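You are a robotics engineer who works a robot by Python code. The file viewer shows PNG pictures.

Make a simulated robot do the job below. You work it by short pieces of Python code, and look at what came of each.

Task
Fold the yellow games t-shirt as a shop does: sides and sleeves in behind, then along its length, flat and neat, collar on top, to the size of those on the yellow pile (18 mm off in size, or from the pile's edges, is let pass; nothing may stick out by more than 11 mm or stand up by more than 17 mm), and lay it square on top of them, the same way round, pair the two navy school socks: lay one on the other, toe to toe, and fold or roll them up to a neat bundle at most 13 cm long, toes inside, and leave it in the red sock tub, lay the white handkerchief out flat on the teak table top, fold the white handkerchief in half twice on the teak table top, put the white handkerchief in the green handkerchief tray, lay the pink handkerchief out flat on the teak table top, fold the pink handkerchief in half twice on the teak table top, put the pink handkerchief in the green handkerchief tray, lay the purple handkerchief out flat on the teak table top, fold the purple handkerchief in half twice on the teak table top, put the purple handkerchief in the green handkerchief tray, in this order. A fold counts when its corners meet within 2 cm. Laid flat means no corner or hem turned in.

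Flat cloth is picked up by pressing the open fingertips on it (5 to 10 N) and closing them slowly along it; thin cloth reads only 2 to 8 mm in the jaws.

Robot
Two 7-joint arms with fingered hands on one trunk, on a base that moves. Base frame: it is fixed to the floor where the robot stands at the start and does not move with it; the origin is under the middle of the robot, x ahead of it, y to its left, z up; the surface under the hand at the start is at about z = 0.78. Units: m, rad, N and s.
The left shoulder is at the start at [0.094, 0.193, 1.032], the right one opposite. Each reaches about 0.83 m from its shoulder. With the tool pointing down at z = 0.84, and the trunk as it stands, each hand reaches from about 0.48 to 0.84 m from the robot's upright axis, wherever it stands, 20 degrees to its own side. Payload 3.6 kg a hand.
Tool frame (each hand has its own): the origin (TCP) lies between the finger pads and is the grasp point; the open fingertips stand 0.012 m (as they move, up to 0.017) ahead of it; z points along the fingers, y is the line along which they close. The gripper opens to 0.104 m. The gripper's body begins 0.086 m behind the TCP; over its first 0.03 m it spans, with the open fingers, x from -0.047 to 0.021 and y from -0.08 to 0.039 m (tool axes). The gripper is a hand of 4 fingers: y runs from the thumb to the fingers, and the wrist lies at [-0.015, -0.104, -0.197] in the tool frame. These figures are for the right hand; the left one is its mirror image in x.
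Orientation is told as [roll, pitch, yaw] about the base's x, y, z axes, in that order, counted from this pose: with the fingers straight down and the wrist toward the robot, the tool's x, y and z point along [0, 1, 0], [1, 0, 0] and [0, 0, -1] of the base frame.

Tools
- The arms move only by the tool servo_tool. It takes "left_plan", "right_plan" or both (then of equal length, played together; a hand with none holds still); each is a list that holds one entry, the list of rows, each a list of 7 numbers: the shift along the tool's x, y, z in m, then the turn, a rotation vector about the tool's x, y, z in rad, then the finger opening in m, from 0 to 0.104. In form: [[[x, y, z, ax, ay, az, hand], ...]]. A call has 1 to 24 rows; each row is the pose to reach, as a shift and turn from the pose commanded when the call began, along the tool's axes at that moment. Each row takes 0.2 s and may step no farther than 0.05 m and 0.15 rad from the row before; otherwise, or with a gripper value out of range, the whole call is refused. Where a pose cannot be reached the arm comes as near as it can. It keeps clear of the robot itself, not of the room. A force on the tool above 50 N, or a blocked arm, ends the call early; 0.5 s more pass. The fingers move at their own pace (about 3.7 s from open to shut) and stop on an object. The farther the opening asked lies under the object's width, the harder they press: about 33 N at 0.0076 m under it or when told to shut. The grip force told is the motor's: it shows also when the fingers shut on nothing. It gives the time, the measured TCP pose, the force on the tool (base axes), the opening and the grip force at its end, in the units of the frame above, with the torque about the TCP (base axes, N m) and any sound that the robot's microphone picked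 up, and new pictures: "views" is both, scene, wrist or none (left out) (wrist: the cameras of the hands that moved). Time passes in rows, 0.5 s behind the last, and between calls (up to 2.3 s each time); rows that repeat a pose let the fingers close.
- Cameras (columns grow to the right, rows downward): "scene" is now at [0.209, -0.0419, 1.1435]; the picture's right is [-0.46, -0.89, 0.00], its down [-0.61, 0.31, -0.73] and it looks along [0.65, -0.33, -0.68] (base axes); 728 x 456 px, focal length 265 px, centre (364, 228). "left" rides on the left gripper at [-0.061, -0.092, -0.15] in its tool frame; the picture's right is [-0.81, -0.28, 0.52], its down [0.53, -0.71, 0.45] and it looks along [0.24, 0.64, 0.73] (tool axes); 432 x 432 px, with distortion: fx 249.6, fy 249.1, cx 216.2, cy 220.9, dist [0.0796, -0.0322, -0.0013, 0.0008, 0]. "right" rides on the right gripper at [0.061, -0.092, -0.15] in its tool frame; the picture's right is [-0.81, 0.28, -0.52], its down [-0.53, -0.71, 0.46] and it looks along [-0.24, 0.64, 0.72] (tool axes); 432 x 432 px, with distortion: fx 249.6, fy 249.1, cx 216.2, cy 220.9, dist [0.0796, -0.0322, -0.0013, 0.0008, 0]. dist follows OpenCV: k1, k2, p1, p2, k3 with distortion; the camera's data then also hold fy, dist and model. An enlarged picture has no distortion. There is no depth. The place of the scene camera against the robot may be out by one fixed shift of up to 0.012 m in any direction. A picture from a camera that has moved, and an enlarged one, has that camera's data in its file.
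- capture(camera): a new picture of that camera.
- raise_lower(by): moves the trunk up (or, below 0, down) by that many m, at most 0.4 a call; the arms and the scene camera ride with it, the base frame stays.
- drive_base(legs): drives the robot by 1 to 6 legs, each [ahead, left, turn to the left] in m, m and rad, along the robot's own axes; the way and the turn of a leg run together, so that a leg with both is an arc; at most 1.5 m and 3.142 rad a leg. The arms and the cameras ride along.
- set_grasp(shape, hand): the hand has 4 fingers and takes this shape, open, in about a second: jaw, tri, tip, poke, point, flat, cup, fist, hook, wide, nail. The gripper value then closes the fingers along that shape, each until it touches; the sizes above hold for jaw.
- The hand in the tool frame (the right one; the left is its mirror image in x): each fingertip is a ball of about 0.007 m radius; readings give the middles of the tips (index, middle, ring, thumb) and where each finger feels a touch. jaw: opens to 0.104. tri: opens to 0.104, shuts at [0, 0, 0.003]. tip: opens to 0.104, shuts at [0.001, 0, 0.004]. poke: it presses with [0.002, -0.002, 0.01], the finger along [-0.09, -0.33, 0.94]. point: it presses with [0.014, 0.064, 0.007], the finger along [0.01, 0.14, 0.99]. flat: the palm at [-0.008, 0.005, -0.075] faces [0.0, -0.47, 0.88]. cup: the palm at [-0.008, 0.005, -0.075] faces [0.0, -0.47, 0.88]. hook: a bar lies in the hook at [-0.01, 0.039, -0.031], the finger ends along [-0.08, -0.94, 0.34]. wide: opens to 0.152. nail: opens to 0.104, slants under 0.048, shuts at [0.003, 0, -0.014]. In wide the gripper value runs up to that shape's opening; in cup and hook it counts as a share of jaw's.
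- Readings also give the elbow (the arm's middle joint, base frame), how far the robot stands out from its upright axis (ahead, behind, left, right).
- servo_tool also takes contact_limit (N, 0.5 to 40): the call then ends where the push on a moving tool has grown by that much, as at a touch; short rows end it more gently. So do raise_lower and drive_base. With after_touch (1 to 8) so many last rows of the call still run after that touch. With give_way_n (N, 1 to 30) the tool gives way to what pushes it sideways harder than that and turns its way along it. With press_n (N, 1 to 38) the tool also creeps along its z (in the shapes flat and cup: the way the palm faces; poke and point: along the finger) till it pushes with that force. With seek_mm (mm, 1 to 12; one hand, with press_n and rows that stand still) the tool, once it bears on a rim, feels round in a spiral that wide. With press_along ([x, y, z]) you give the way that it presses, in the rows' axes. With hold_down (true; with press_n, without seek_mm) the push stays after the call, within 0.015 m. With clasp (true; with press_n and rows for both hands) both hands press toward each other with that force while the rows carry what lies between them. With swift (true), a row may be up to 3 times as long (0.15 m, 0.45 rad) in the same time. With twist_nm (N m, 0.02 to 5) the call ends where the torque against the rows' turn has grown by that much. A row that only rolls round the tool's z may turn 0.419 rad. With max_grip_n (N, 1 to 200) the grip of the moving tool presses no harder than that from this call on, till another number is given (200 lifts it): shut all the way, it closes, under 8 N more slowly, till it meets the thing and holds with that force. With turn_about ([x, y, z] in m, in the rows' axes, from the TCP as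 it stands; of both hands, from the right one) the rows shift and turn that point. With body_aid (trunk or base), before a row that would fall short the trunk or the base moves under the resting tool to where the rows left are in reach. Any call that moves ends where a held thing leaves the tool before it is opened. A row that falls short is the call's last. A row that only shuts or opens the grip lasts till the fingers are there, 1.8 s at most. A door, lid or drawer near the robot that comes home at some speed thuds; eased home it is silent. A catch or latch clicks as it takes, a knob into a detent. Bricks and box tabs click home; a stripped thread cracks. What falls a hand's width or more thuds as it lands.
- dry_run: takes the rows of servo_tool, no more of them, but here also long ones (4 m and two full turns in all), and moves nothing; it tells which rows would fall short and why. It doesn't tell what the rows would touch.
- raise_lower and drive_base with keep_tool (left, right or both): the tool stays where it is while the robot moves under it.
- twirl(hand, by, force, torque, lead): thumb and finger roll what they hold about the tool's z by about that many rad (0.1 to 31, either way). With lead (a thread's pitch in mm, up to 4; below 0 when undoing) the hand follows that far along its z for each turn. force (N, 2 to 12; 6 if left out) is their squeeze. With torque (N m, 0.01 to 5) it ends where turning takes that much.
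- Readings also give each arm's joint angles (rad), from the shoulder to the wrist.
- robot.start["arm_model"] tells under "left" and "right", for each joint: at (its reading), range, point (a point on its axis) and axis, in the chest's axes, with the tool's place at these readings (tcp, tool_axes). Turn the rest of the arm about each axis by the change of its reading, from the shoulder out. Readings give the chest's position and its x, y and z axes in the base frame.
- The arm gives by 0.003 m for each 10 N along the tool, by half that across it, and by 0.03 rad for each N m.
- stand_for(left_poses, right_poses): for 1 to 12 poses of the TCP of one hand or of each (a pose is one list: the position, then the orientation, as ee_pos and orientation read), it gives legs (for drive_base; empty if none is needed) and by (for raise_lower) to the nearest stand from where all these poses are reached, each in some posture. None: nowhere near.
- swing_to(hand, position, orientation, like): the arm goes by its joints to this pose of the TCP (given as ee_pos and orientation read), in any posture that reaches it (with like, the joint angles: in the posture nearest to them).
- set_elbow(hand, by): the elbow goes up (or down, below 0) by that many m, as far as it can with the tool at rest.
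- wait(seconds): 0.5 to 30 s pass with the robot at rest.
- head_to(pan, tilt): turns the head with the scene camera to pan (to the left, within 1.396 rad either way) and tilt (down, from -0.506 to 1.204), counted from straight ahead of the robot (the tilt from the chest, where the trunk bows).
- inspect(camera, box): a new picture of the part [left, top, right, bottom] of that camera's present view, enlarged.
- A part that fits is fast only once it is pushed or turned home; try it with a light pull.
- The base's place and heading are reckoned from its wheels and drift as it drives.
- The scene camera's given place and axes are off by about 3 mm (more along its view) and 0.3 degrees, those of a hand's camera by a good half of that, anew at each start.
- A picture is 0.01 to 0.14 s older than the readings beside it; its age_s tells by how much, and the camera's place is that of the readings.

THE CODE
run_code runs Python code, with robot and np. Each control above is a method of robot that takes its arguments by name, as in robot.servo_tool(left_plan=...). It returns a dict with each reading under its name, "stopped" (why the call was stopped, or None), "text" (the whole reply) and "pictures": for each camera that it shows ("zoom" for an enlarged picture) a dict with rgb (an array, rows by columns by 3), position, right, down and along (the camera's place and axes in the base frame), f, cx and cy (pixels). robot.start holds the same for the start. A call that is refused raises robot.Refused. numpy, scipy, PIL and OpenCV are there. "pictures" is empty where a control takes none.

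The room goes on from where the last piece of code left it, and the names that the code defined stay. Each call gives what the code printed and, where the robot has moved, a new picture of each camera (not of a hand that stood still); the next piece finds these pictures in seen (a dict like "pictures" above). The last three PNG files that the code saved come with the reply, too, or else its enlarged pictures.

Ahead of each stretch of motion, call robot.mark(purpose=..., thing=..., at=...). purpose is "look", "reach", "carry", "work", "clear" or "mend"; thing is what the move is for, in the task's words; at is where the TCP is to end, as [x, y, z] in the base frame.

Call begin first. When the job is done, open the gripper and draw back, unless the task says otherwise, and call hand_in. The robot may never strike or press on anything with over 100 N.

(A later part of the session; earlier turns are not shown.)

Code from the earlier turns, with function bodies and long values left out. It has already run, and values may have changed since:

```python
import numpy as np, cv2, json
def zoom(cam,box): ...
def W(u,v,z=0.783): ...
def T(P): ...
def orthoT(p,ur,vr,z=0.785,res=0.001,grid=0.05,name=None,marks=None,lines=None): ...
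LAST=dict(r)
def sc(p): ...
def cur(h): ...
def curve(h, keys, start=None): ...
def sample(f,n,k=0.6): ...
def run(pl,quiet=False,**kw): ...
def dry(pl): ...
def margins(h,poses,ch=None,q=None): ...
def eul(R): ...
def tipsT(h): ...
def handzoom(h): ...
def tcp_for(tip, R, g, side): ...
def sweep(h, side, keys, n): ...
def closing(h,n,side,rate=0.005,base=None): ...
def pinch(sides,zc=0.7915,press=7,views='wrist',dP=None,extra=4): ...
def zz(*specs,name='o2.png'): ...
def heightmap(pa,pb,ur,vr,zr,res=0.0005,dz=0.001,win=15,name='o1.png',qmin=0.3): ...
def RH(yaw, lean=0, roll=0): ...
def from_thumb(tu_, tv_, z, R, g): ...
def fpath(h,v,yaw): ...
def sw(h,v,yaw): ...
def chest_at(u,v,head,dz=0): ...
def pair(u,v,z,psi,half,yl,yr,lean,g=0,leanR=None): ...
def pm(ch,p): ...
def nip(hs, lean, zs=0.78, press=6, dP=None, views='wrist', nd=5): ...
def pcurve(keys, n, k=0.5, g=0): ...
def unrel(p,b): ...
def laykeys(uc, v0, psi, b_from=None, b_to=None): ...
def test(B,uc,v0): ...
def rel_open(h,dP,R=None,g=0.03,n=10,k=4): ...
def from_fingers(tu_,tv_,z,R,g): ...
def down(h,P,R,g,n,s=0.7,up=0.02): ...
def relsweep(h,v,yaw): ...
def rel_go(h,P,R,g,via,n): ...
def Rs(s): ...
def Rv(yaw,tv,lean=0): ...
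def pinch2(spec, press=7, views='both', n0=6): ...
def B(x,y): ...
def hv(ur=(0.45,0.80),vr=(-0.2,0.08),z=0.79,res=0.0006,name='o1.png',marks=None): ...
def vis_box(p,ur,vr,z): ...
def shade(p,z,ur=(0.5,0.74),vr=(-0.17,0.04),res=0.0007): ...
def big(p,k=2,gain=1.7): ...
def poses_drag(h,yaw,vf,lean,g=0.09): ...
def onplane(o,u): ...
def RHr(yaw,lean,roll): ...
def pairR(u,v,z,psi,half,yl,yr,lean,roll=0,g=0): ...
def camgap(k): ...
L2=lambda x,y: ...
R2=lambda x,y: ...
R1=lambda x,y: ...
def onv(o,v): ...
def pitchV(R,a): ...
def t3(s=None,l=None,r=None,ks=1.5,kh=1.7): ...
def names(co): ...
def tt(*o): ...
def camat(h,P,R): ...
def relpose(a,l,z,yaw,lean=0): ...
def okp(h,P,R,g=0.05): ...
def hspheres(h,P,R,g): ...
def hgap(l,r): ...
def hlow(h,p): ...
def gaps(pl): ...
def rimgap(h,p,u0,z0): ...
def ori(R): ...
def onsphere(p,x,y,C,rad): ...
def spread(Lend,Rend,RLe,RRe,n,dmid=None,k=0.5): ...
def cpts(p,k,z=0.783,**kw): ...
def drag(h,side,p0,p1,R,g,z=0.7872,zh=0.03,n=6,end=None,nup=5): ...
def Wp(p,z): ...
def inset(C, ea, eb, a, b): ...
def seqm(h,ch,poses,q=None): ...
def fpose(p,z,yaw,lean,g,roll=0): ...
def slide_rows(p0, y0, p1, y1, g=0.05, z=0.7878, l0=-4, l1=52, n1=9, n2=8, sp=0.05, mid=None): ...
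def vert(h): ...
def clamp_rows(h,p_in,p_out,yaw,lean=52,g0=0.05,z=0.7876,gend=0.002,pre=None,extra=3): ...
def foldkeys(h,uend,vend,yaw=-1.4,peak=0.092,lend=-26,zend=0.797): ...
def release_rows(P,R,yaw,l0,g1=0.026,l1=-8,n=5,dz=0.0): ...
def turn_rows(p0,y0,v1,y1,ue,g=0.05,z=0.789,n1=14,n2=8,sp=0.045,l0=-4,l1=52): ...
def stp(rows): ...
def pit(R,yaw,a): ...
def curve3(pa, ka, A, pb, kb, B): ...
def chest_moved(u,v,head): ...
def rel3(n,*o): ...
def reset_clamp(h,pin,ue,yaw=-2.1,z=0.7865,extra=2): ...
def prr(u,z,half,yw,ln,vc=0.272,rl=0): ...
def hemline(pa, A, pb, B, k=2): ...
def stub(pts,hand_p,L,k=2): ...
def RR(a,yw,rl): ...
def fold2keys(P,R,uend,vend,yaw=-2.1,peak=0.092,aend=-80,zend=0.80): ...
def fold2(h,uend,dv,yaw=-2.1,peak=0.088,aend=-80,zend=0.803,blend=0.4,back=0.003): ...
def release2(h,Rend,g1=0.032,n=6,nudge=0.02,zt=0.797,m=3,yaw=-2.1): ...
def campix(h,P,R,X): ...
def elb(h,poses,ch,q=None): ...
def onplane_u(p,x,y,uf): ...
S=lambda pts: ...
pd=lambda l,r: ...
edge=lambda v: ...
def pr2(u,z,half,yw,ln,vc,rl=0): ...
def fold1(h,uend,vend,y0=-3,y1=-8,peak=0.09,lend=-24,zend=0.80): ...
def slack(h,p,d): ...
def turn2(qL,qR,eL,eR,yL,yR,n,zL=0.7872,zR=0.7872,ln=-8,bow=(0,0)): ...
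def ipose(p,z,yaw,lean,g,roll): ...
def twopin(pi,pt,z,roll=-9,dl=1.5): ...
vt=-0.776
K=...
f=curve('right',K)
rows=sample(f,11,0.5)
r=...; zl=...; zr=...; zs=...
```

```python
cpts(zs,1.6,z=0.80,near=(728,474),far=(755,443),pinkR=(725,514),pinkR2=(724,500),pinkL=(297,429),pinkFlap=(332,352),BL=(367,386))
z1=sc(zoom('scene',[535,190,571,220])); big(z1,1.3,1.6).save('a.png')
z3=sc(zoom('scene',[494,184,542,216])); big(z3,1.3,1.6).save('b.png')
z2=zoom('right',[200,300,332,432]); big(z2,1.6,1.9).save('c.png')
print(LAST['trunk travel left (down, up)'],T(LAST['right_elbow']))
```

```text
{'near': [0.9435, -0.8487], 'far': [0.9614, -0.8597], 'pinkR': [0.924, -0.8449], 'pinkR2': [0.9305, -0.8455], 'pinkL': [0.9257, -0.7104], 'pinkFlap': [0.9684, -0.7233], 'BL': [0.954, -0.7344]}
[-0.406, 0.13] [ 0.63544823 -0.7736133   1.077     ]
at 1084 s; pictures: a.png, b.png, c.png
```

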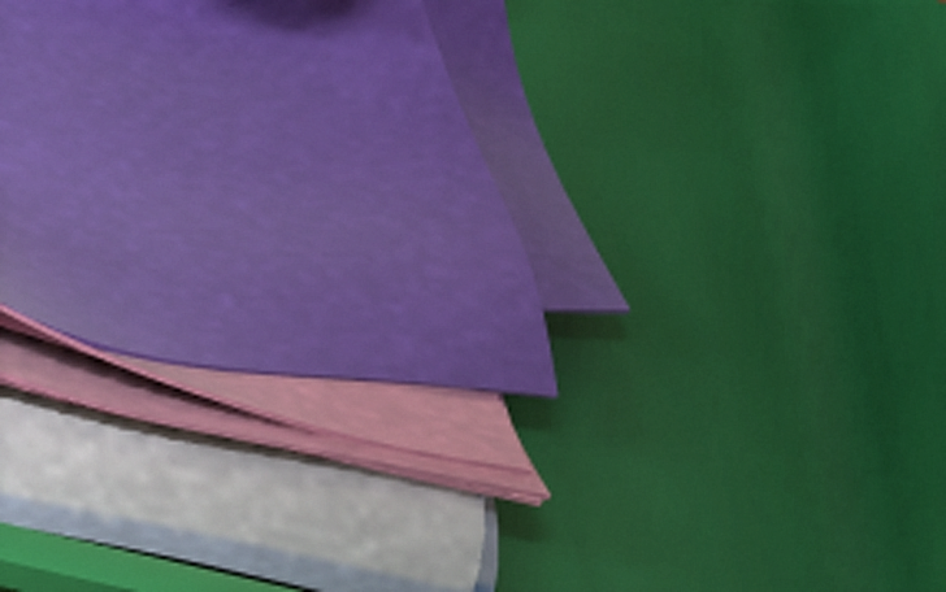

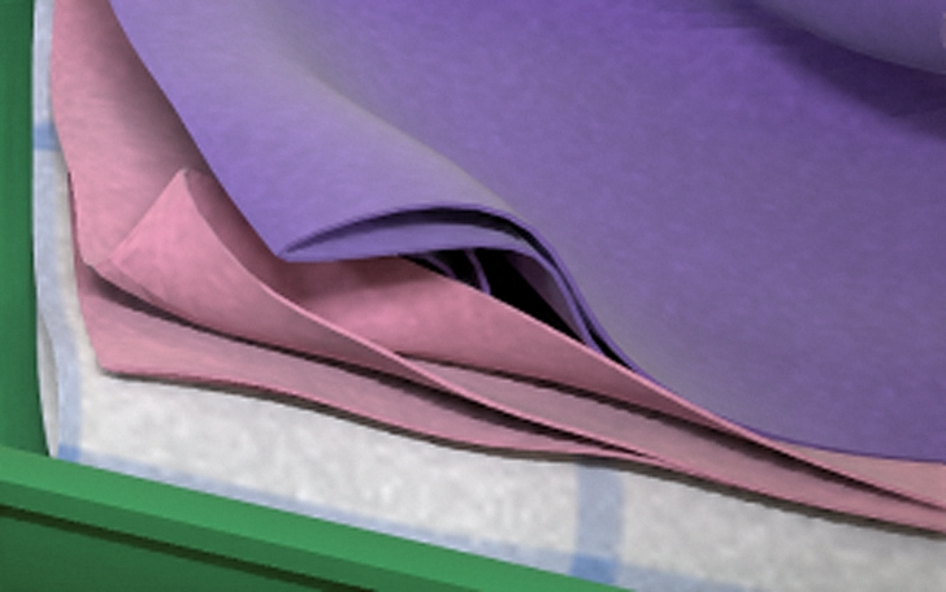

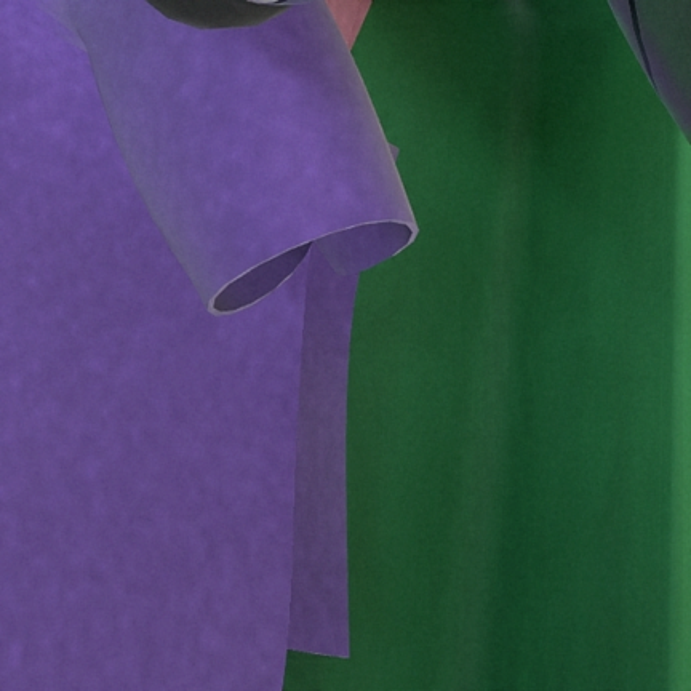

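```python
K=[(0.2,W(1.008,vt,0.853),RH(3,2),0.0),(0.4,W(0.982,vt,0.889),RH(6,2),0.0),(0.6,W(0.964,vt,0.93),RH(9,5),0.0),(0.8,W(0.975,vt,0.962),RH(12,12),0.0),(1,W(1.015,vt,0.965),RH(15,22),0.0)]
f=curve('right',K); rows=sample(f,16,0.5); print(stp(rows),margins('right',rows[::3]))
r=dry({'right':rows})
if r['text'].startswith('every'):
    robot.mark(purpose='mend',thing='purple handkerchief',at=[float(x) for x in rows[-1][0]])
    r=run({'right':rows})
    zs=sc(zoom('scene',[465,115,609,245])); big(zs,1.6,1.3).save('a.png')
    zr=zoom('right',[40,170,290,420]); big(zr,2,1.6).save('b.png')
    zl=zoom('left',[330,0,432,82]); big(zl,1.6,1.9).save('c.png')
```

```text
(np.float64(0.01933223494817609), np.float64(0.056791953259069466)) [0.42, 0.76, 0.86, 0.83, 0.98, 1.16]
every row is in reach
right fingertips at the last pose, as now bent (base frame): [[0.777, -1.014, 0.963], [0.775, -1.031, 0.962], [0.764, -1.047, 0.966], [0.763, -1.018, 0.959]]
t 1087.7 stopped None
  left T [ 0.6357 -0.1987  0.9547] ori [ -0.1 -13.  -14. ] F [0.4, 0.1, 0.1] open 0.0487 grip 0.0 q [0.866, 1.168, -0.347, 2.114, 1.161, -0.948, 0.152]
  right T [ 1.0152 -0.7754  0.9648] ori [  0.1 -22.   14.8] F [-1.1, -1.5, -0.4] open 0.0 grip 33.0 q [1.288, 0.735, -0.279, 1.203, 0.791, -0.89, -0.035]
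  > right joints allow a turn about the tool's z of: [1.92, -0.873]
  > stops so far: 1, the hardest at 60 N
  err right [ 0.0002  0.0006 -0.0002] 0.003
at 1089 s; pictures: scene, right, a.png, b.png, c.png
```

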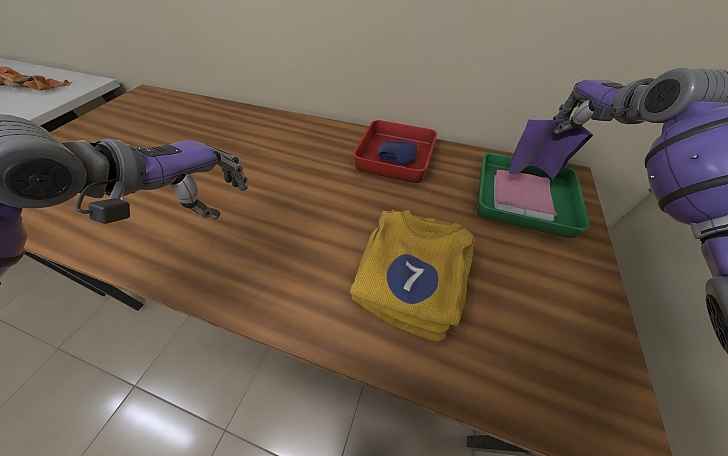

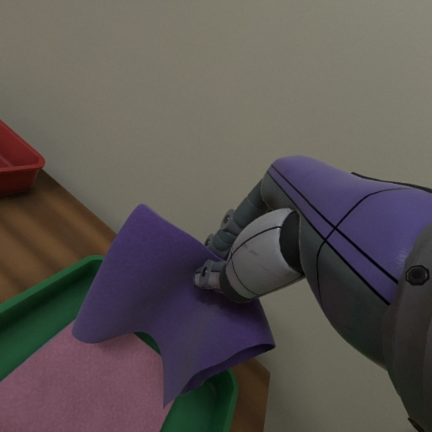

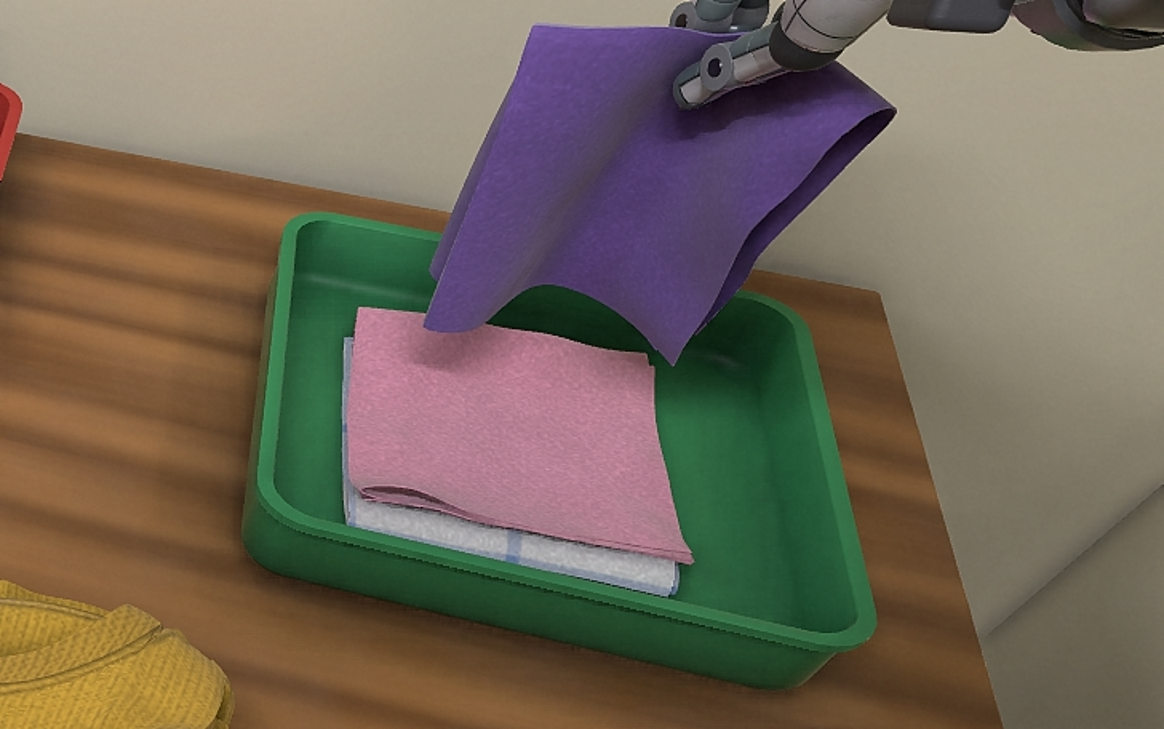

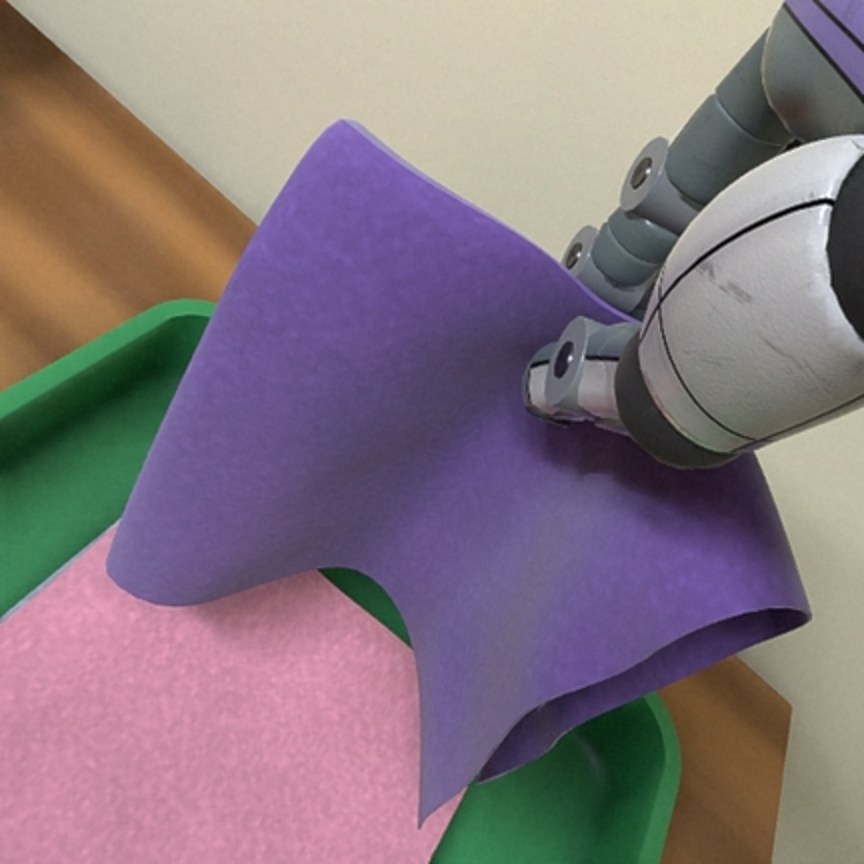

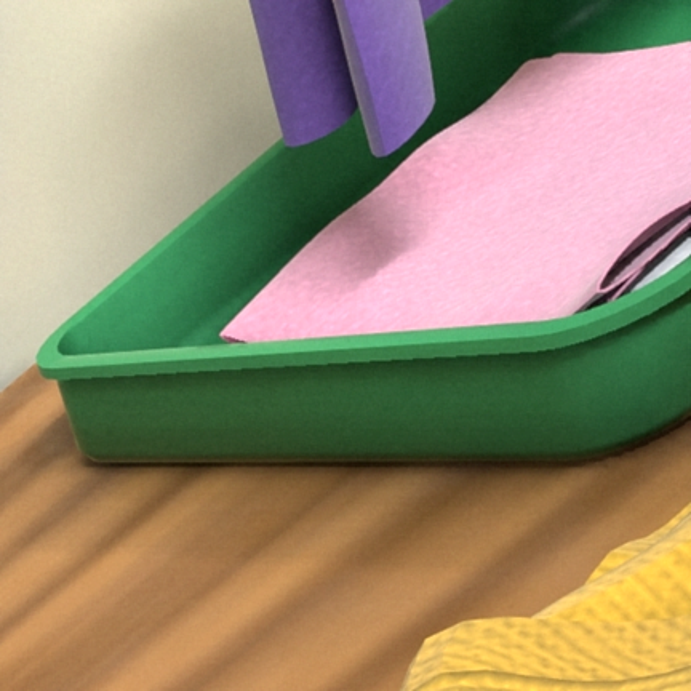

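```python
vt=-0.778
K=[(0.22,W(0.945,vt,0.968),RH(9,10,3),0.0),(0.40,W(0.882,vt,0.962),RH(4,2,7),0.0),(0.53,W(0.85,vt,0.944),RH(3,0,8),0.0),(0.66,W(0.846,vt,0.912),RH(2,0,8),0.0),(0.82,W(0.876,vt,0.892),RH(2,0,8),0.0),(1,W(0.922,vt,0.878),RH(2,0,8),0.0)]
f=curve('right',K); rows=sample(f,20,0.4); print(stp(rows),margins('right',rows[::3]),[rimgap('right',p,0.879,0.824) for p in rows[-6:]])
r=dry({'right':rows})
if r['text'].startswith('every'):
    robot.mark(purpose='mend',thing='purple handkerchief',at=[float(x) for x in rows[-1][0]])
    r=run({'right':rows})
    zs=sc(zoom('scene',[465,145,609,245])); big(zs,1.6,1.3).save('a.png')
    zr=zoom('right',[10,152,290,432]); big(zr,2,1.6).save('b.png')
```

```text
(np.float64(0.02108296574975128), np.float64(0.05741379293441043)) [1.07, 0.89, 0.75, 0.73, 0.72, 0.89, 0.93] [0.056, 0.052, 0.051, 0.05, 0.051, 0.054]
every row is in reach
right fingertips at the last pose, as now bent (base frame): [[0.687, -0.993, 0.874], [0.68, -1.008, 0.872], [0.668, -1.022, 0.878], [0.671, -0.993, 0.875]]
t 1094.1 stopped None
  left T [ 0.6357 -0.1986  0.9547] ori [ -0.1 -13.  -14. ] F [0.5, 0.2, 0.3] open 0.0487 grip 0.0 q [0.866, 1.168, -0.347, 2.114, 1.161, -0.948, 0.152]
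  right T [ 0.9218 -0.778   0.8776] ori [7.8 0.1 2. ] F [-1.1, -0.9, -0.5] open 0.0 grip 33.2 q [1.096, 0.77, -0.251, 1.389, 0.74, -1.227, 0.346]
  > right joints allow a turn about the tool's z of: [1.745, -1.222]
  > stops so far: 1, the hardest at 60 N
  err right [-0.0002  0.     -0.0004] 0.004
at 1094 s; pictures: scene, right, a.png, b.png
```

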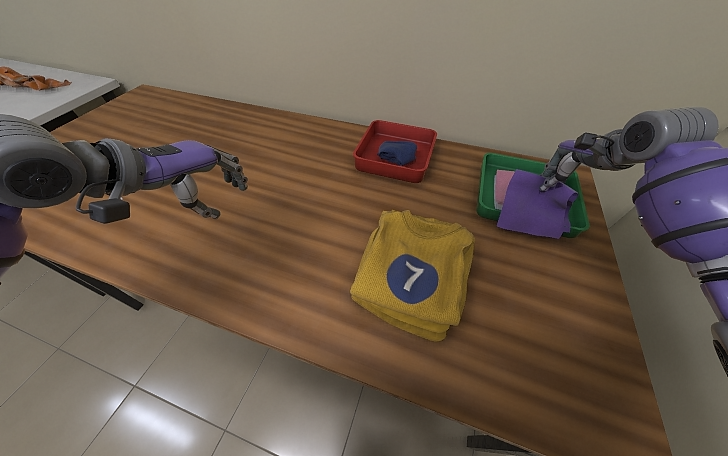

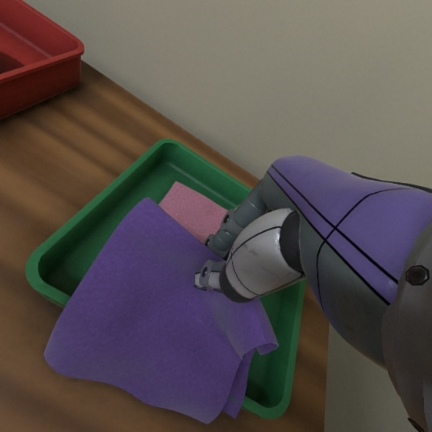

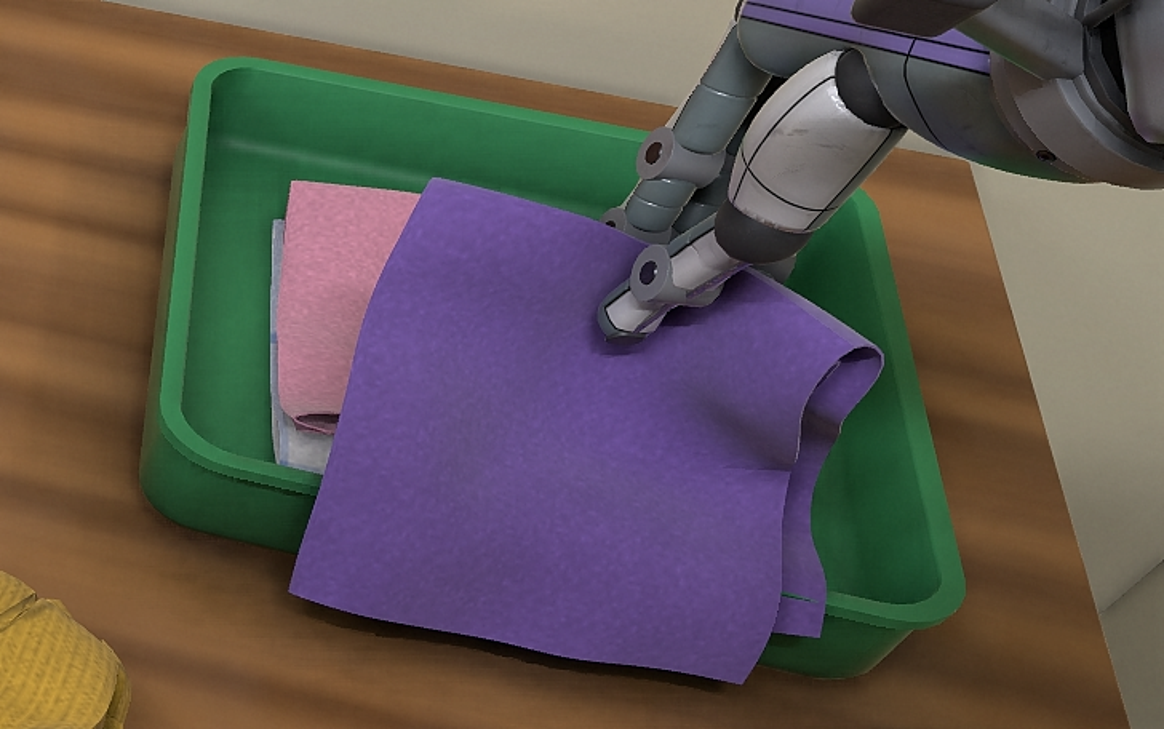

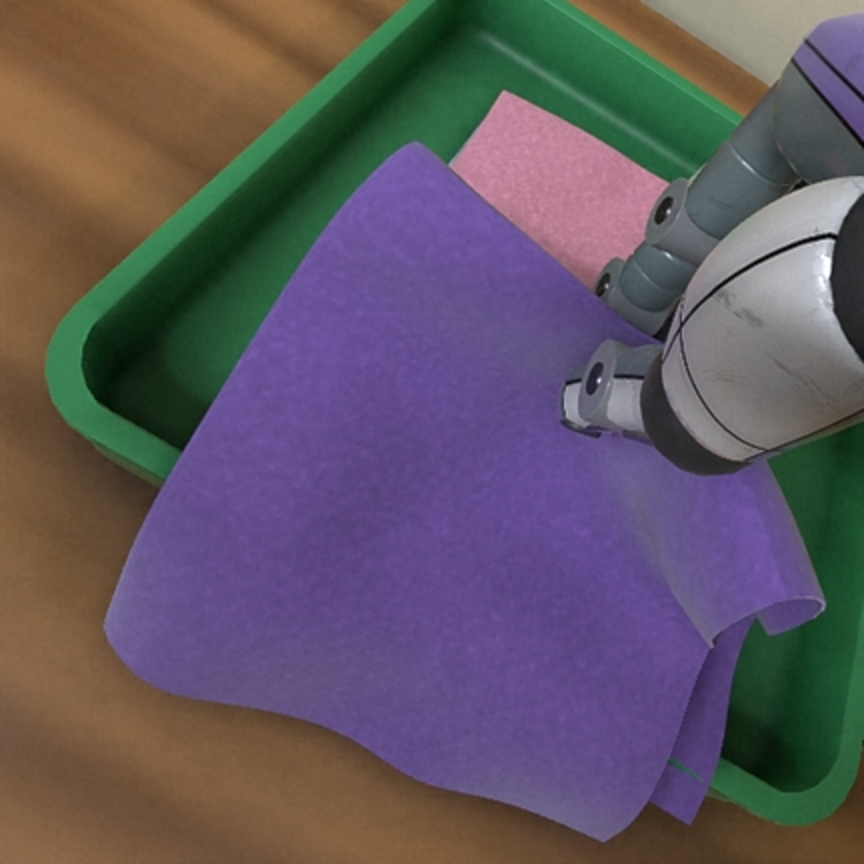

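```python
for n,a,b in(('BR',(742,684),(605,841)),('BR2',(820,637),(690,824)),('BL',(290,592),(105,630)),('CL',(433,179),(415,142)),('CR',(882,355),(823,603))):
    print(n,tt((zs,a[0]/1.6,a[1]/1.6),(zr,b[0]/2,b[1]/2)))
print(LAST['right_fingertips'],LAST['right_opening'])
z1=sc(zoom('scene',[540,180,588,240])); big(z1,1.6,1.6).save('a.png')
z2=zoom('right',[190,312,300,432]); big(z2,1.6,1.9).save('b.png')
zl=zoom('left',[370,0,432,62]); big(zl,1.6,1.9).save('c.png')
```

```text
BR (array([ 0.8468, -0.8354,  0.8035]), np.float64(0.0011))
BR2 (array([ 0.8553, -0.8485,  0.821 ]), np.float64(0.0014))
BL (array([ 0.8447, -0.7051,  0.8051]), np.float64(0.0009))
CL (array([ 0.9357, -0.7134,  0.8991]), np.float64(0.0012))
CR (array([ 0.8843, -0.8235,  0.9039]), np.float64(0.0012))
[[0.0076, 0.0067, 0.0048], [-0.0116, 0.0039, 0.0048], [-0.0253, -0.0036, -0.0031], [0.0019, -0.0081, 0.0028]] 0.0
at 1094 s; pictures: a.png, b.png, c.png
```

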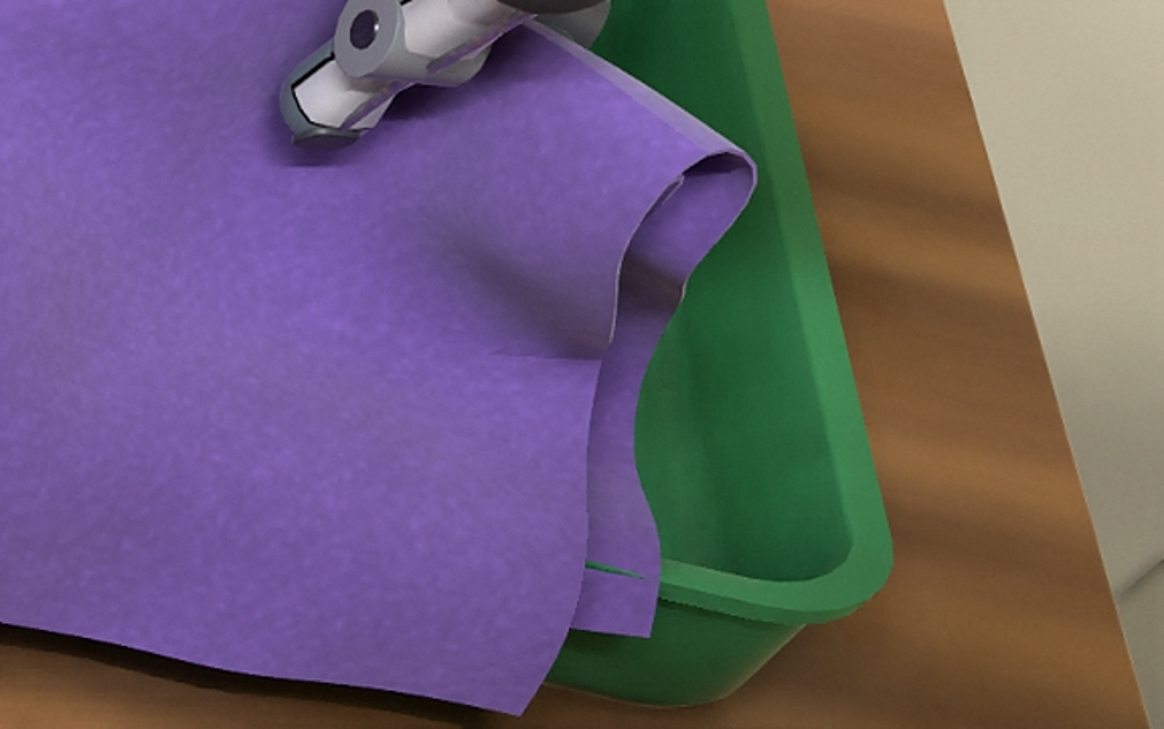

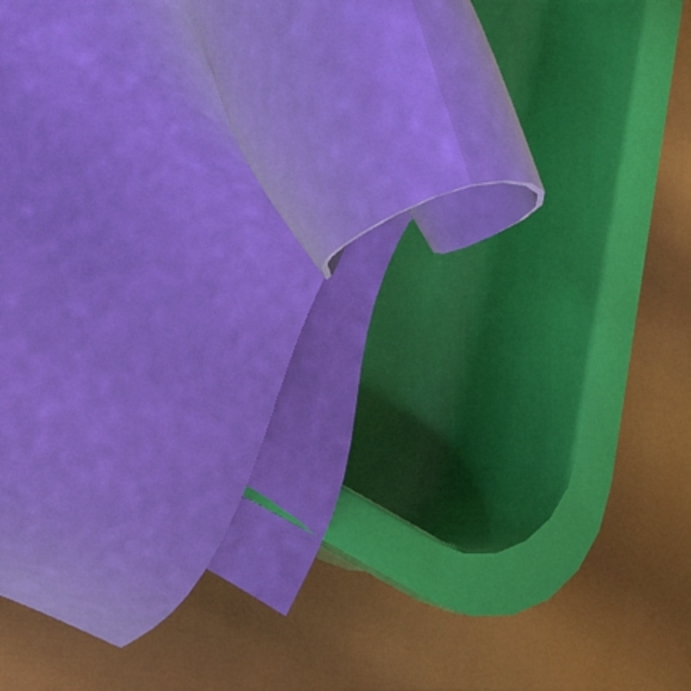

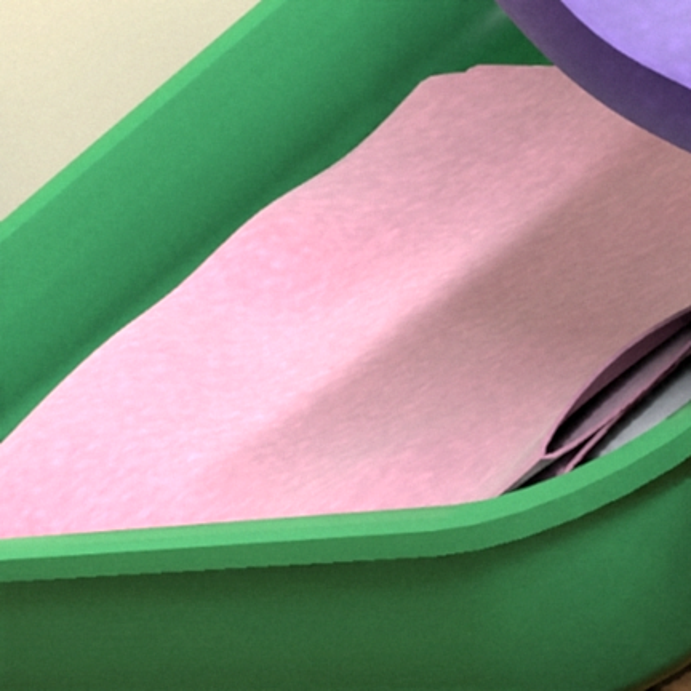

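```python
K=[(0.45,W(0.936,vt,0.902),RH(4,0,8),0.0),(1,W(0.946,vt,0.928),RH(7,0,8),0.0)]
f=curve('right',K); rows=sample(f,7,0.6)
robot.mark(purpose='carry',thing='purple handkerchief',at=[float(x) for x in W(0.985,vt,0.82)])
r=run({'right':rows},max_grip_n=10); print(LAST['right_fingertips'])
zs=sc(zoom('scene',[465,145,609,245])); big(zs,1.6,1.3).save('a.png')
zr=zoom('right',[10,152,290,432]); big(zr,2,1.6).save('b.png')
zl=zoom('left',[370,0,432,62]); big(zl,1.6,1.9).save('c.png')
```

```text
t 1095.8 stopped None
  left T [ 0.6356 -0.1986  0.9547] ori [ -0.2 -13.  -14. ] F [0.3, 0.1, 0.2] open 0.0487 grip 0.1 q [0.866, 1.168, -0.347, 2.114, 1.161, -0.948, 0.152]
  right T [ 0.9461 -0.7786  0.9281] ori [ 7.8 -0.2  6.8] F [-1.0, -1.0, -0.7] open 0.0 grip 10.0 q [1.281, 0.757, -0.278, 1.262, 0.81, -1.297, 0.19]
  > right joints allow a turn about the tool's z of: [1.745, -0.873]
  > stops so far: 1, the hardest at 60 N
  err right [ 0.0001 -0.0006  0.0001] 0.007
[[0.0068, 0.0062, 0.005], [-0.0115, 0.0058, 0.0044], [-0.0286, -0.0016, -0.001], [0.0019, -0.0095, 0.0046]]
at 1097 s; pictures: scene, right, a.png, b.png, c.png
```

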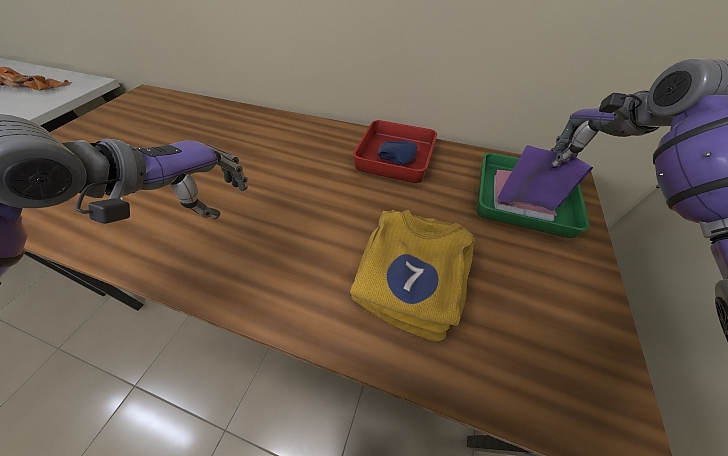

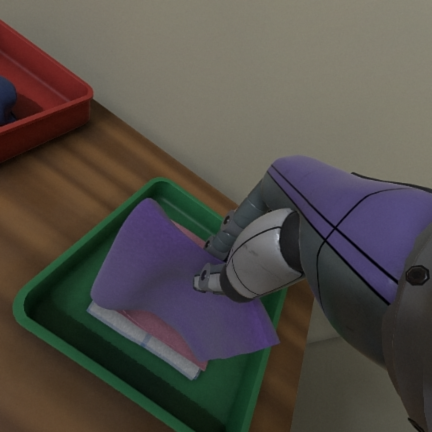

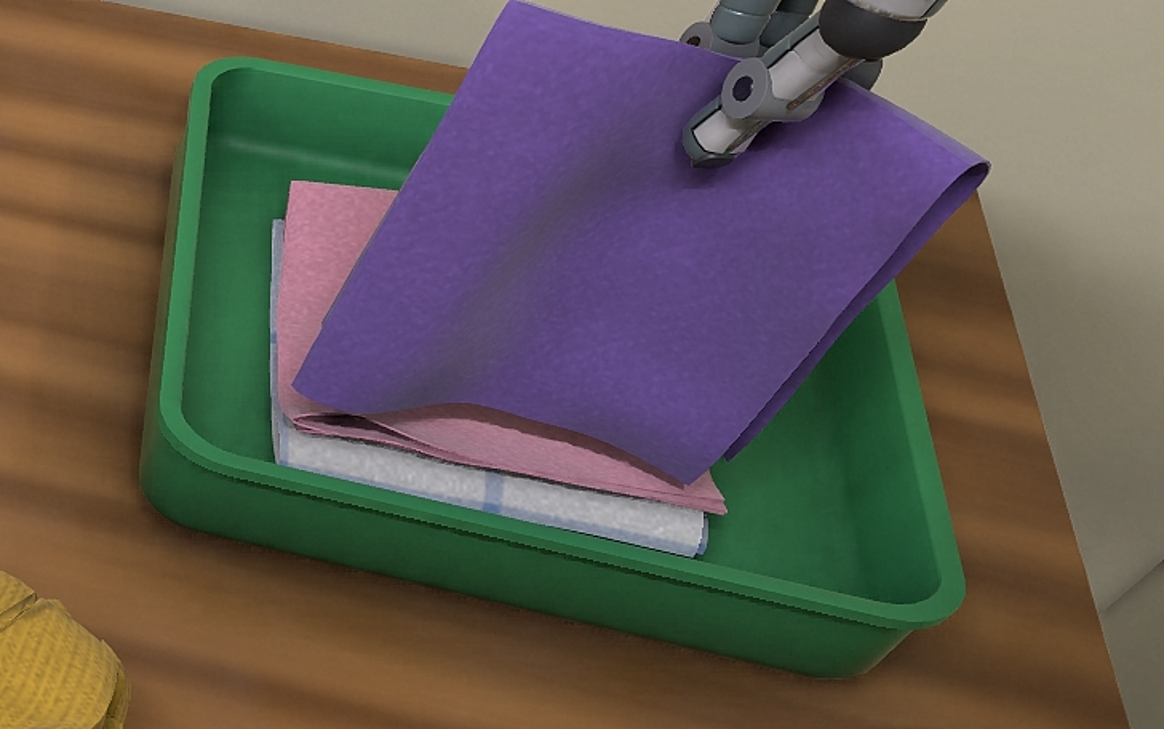

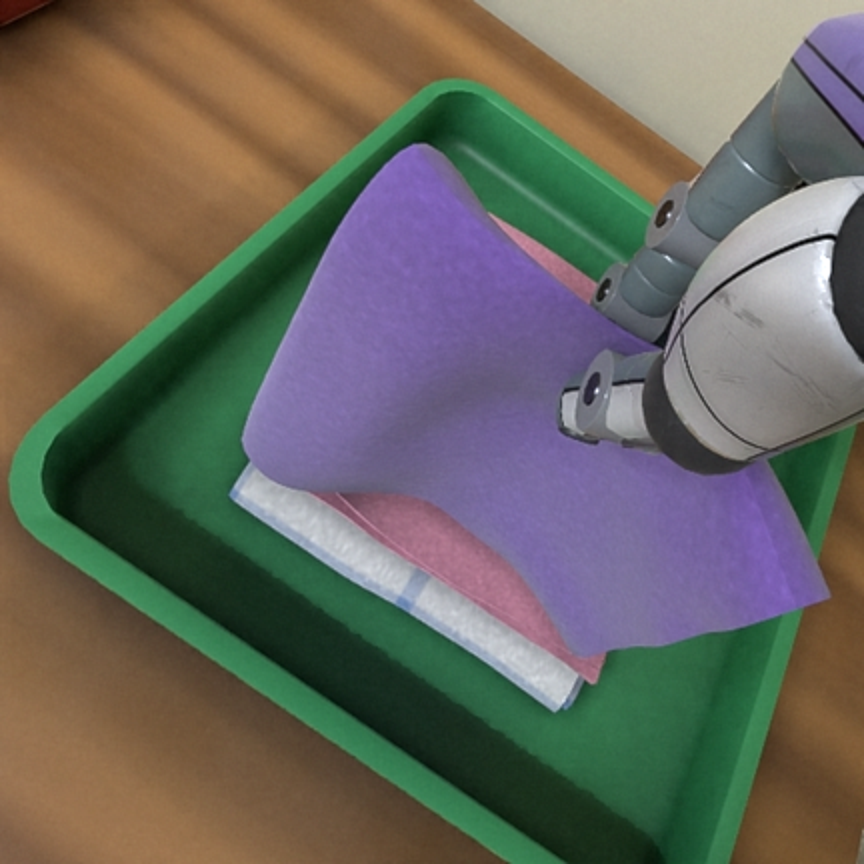

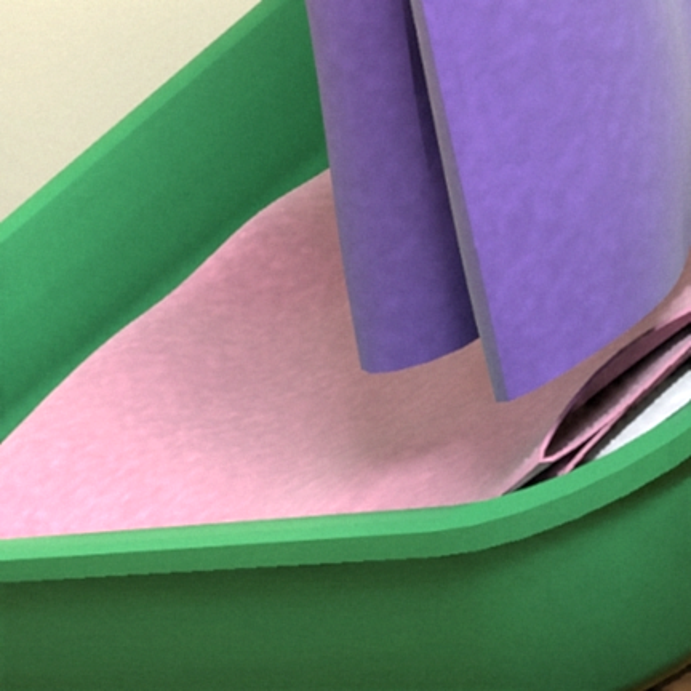

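```python
for n,a,b in(('BR',(686,484),(578,656)),('BL',(293,385),(244,443)),('BM',(470,404),(420,497)),('whiteR',(700,555),(557,711)),('whiteL',(278,463),(230,496)),('pinkR',(725,514),(596,684))):
    print(n,tt((zs,a[0]/1.6,a[1]/1.6),(zr,b[0]/2,b[1]/2)))
for z in (0.818,0.825): cpts(zs,1.6,z=z,BR2=(726,461))
cpts(zr,2,z=0.82,rimIn1=(100,545),rimIn2=(400,755),rimIn3=(555,862))
for z in (0.812,0.82): cpts(zl,1.6,z=z,fin=(365,372),BL=(500,402))
orthoT(zr,(0.85,1.0),(-0.92,-0.66),z=0.785,res=0.0003,grid=0.01,name='o1.png')
```

```text
BR (array([ 0.9206, -0.8276,  0.8124]), np.float64(0.0012))
BL (array([ 0.9218, -0.7028,  0.8207]), np.float64(0.0021))
BM (array([ 0.9349, -0.7589,  0.8171]), np.float64(0.0004))
whiteR (array([ 0.9064, -0.8351,  0.7966]), np.float64(0.0014))
whiteL (array([ 0.9125, -0.7066,  0.7947]), np.float64(0.0009))
pinkR (array([ 0.9173, -0.8402,  0.8061]), np.float64(0.0005))
{'BR2': [0.9289, -0.8365]}
{'BR2': [0.9209, -0.8317]}
{'rimIn1': [0.8804, -0.6922], 'rimIn2': [0.874, -0.7909], 'rimIn3': [0.8709, -0.8426]}
{'fin': [0.9568, -0.7135], 'BL': [0.921, -0.6989]}
{'fin': [0.9432, -0.699], 'BL': [0.9085, -0.6848]}
at 1097 s; pictures: o1.png
```

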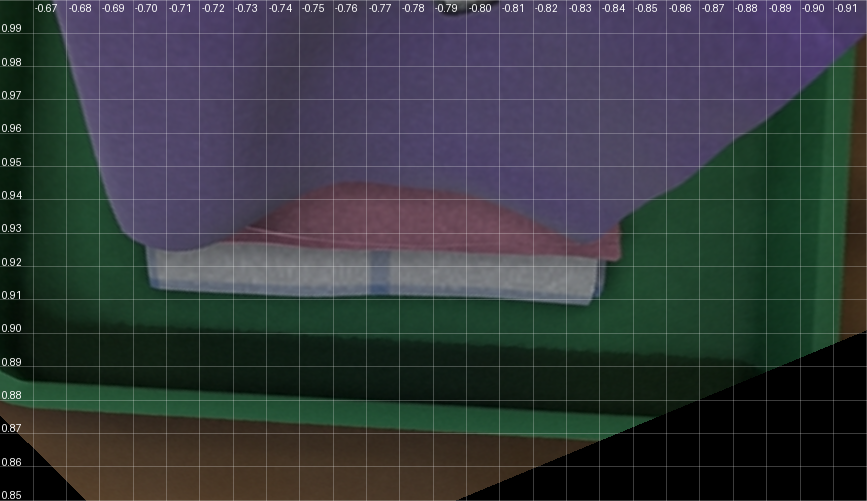

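```python
K=[(0.2,W(0.926,vt,0.926),RH(6,0,8),0.0),(0.37,W(0.911,vt,0.915),RH(5,0,8),0.0),(0.52,W(0.902,vt,0.903),RH(4,0,8),0.0),(0.66,W(0.905,vt,0.891),RH(4,0,8),0.0),(1,W(0.934,vt,0.872),RH(4,0,8),0.0)]
f=curve('right',K); rows=sample(f,12,0.4); print(stp(rows),[rimgap('right',p,0.876,0.824) for p in rows[-6:]])
robot.mark(purpose='carry',thing='purple handkerchief',at=[float(x) for x in W(0.965,vt,0.824)])
r=run({'right':rows})
zs=sc(zoom('scene',[465,145,609,245])); big(zs,1.6,1.3).save('a.png')
zr=zoom('right',[10,152,290,432]); big(zr,2,1.6).save('b.png')
zl=zoom('left',[370,0,432,62]); big(zl,1.6,1.9).save('c.png')
```

```text
(np.float64(0.01089323247615438), np.float64(0.011840756845189775)) [0.064, 0.058, 0.055, 0.054, 0.057, 0.06]
t 1099.9 stopped None
  left T [ 0.6356 -0.1987  0.9548] ori [ -0.1 -13.  -14. ] F [0.3, 0.0, 0.0] open 0.0487 grip 0.1 q [0.867, 1.168, -0.347, 2.115, 1.162, -0.949, 0.152]
  right T [ 0.9336 -0.7771  0.8723] ori [ 8.  -0.1  4.4] F [-0.9, -0.9, 0.0] open 0.0 grip 9.9 q [1.141, 0.756, -0.278, 1.3, 0.775, -1.185, 0.264]
  > right joints allow a turn about the tool's z of: [1.745, -1.047]
  > stops so far: 1, the hardest at 60 N
  err right [-0.0004  0.0009  0.0003] 0.007
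at 1100 s; pictures: scene, right, a.png, b.png, c.png
```

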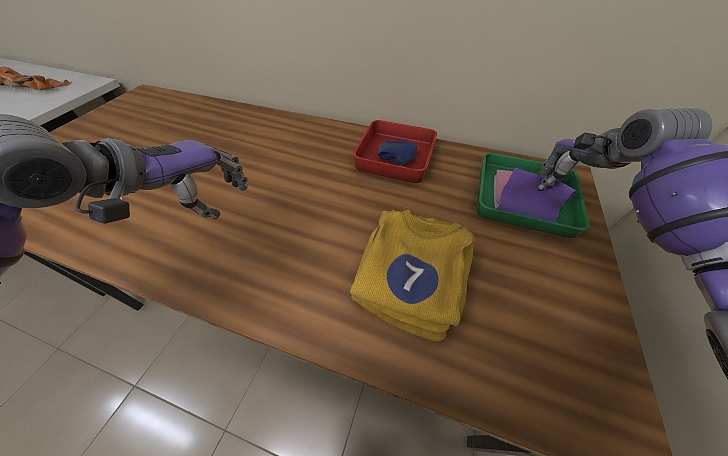

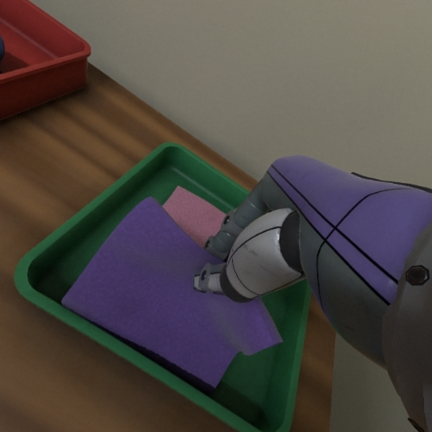

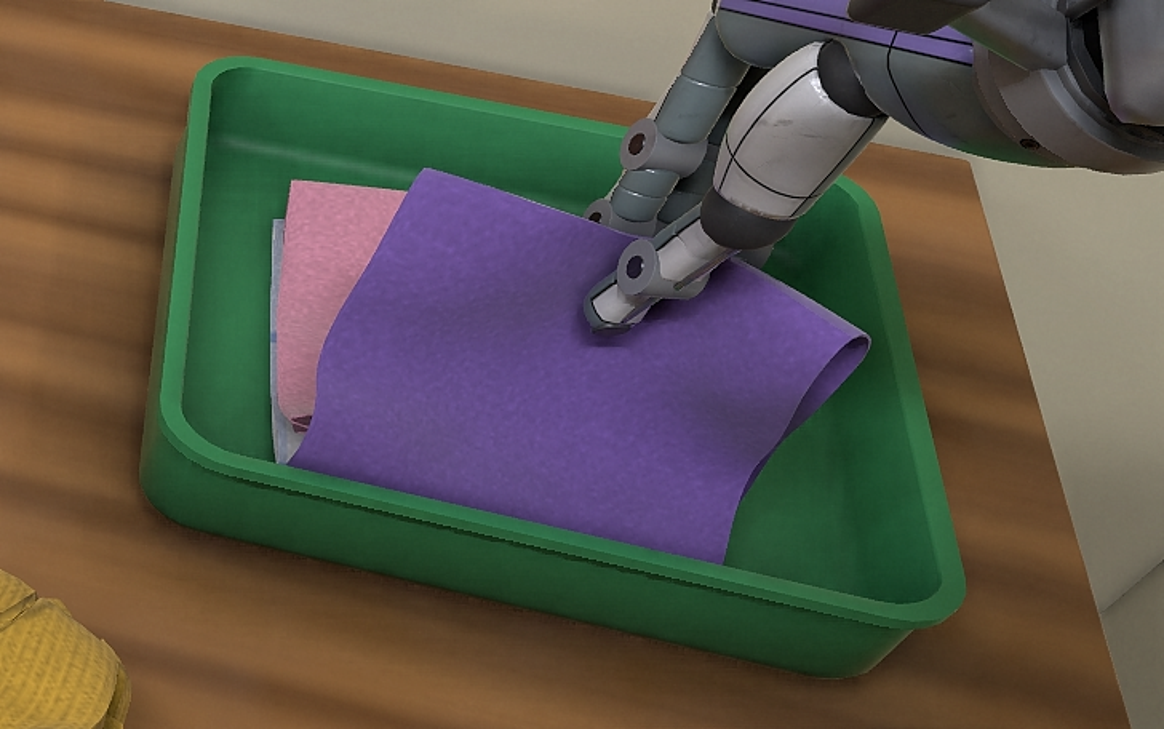

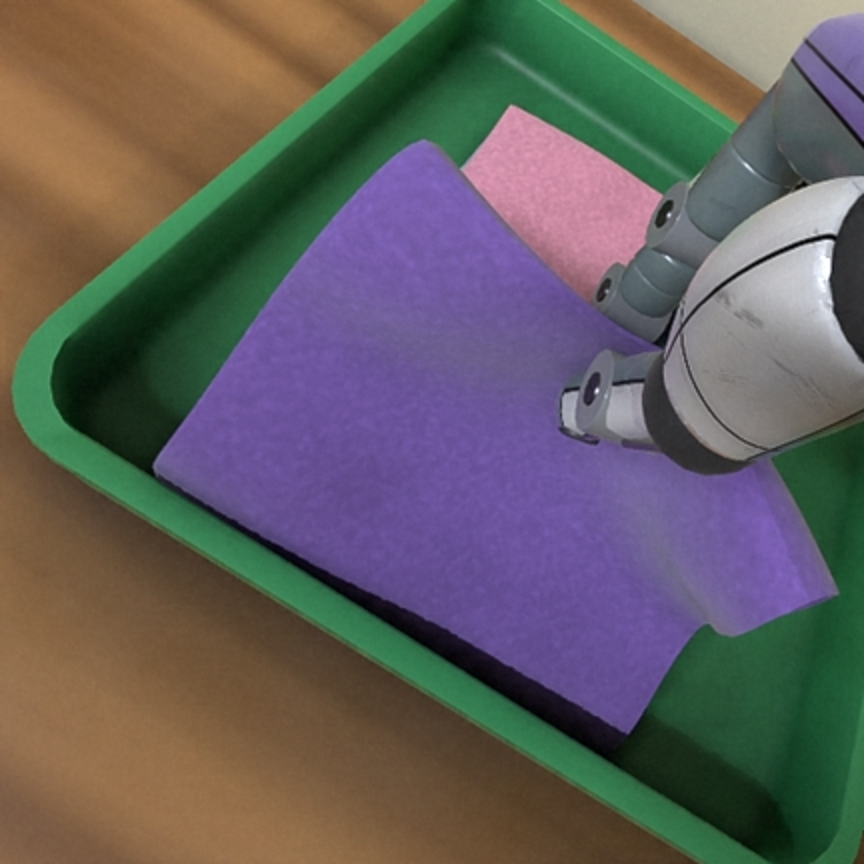

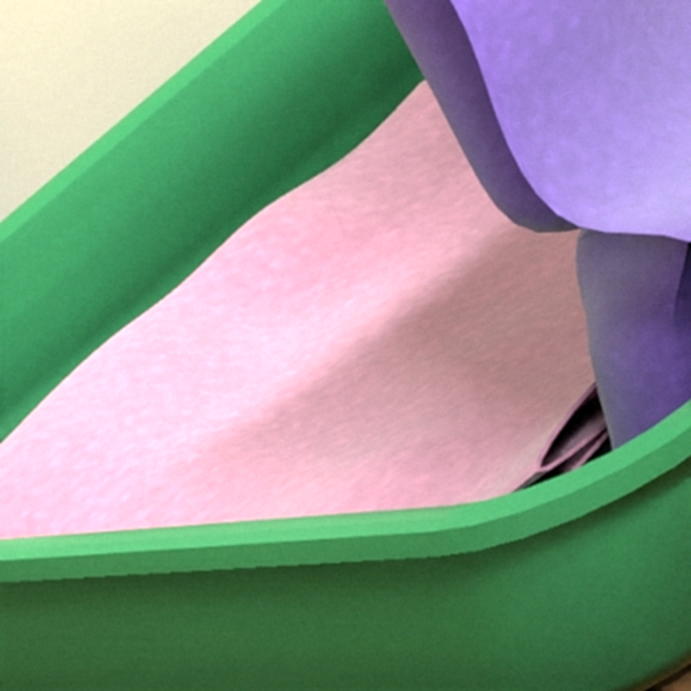

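```python
z2=zoom('right',[180,335,252,407]); big(z2,1.5,3.2).save('a.png')
z3=zoom('right',[50,275,122,347]); big(z3,1.5,2.6).save('b.png')
z1=sc(zoom('scene',[545,190,581,222])); big(z1,1.2,2.0).save('c.png')
for z in (0.786,0.795): cpts(zr,2,z=z,BR=(612,750),BL=(153,470))
```

```text
{'BR': [0.8814, -0.8353], 'BL': [0.8886, -0.6906]}
{'BR': [0.8799, -0.8319], 'BL': [0.8868, -0.6926]}
at 1100 s; pictures: a.png, b.png, c.png
```

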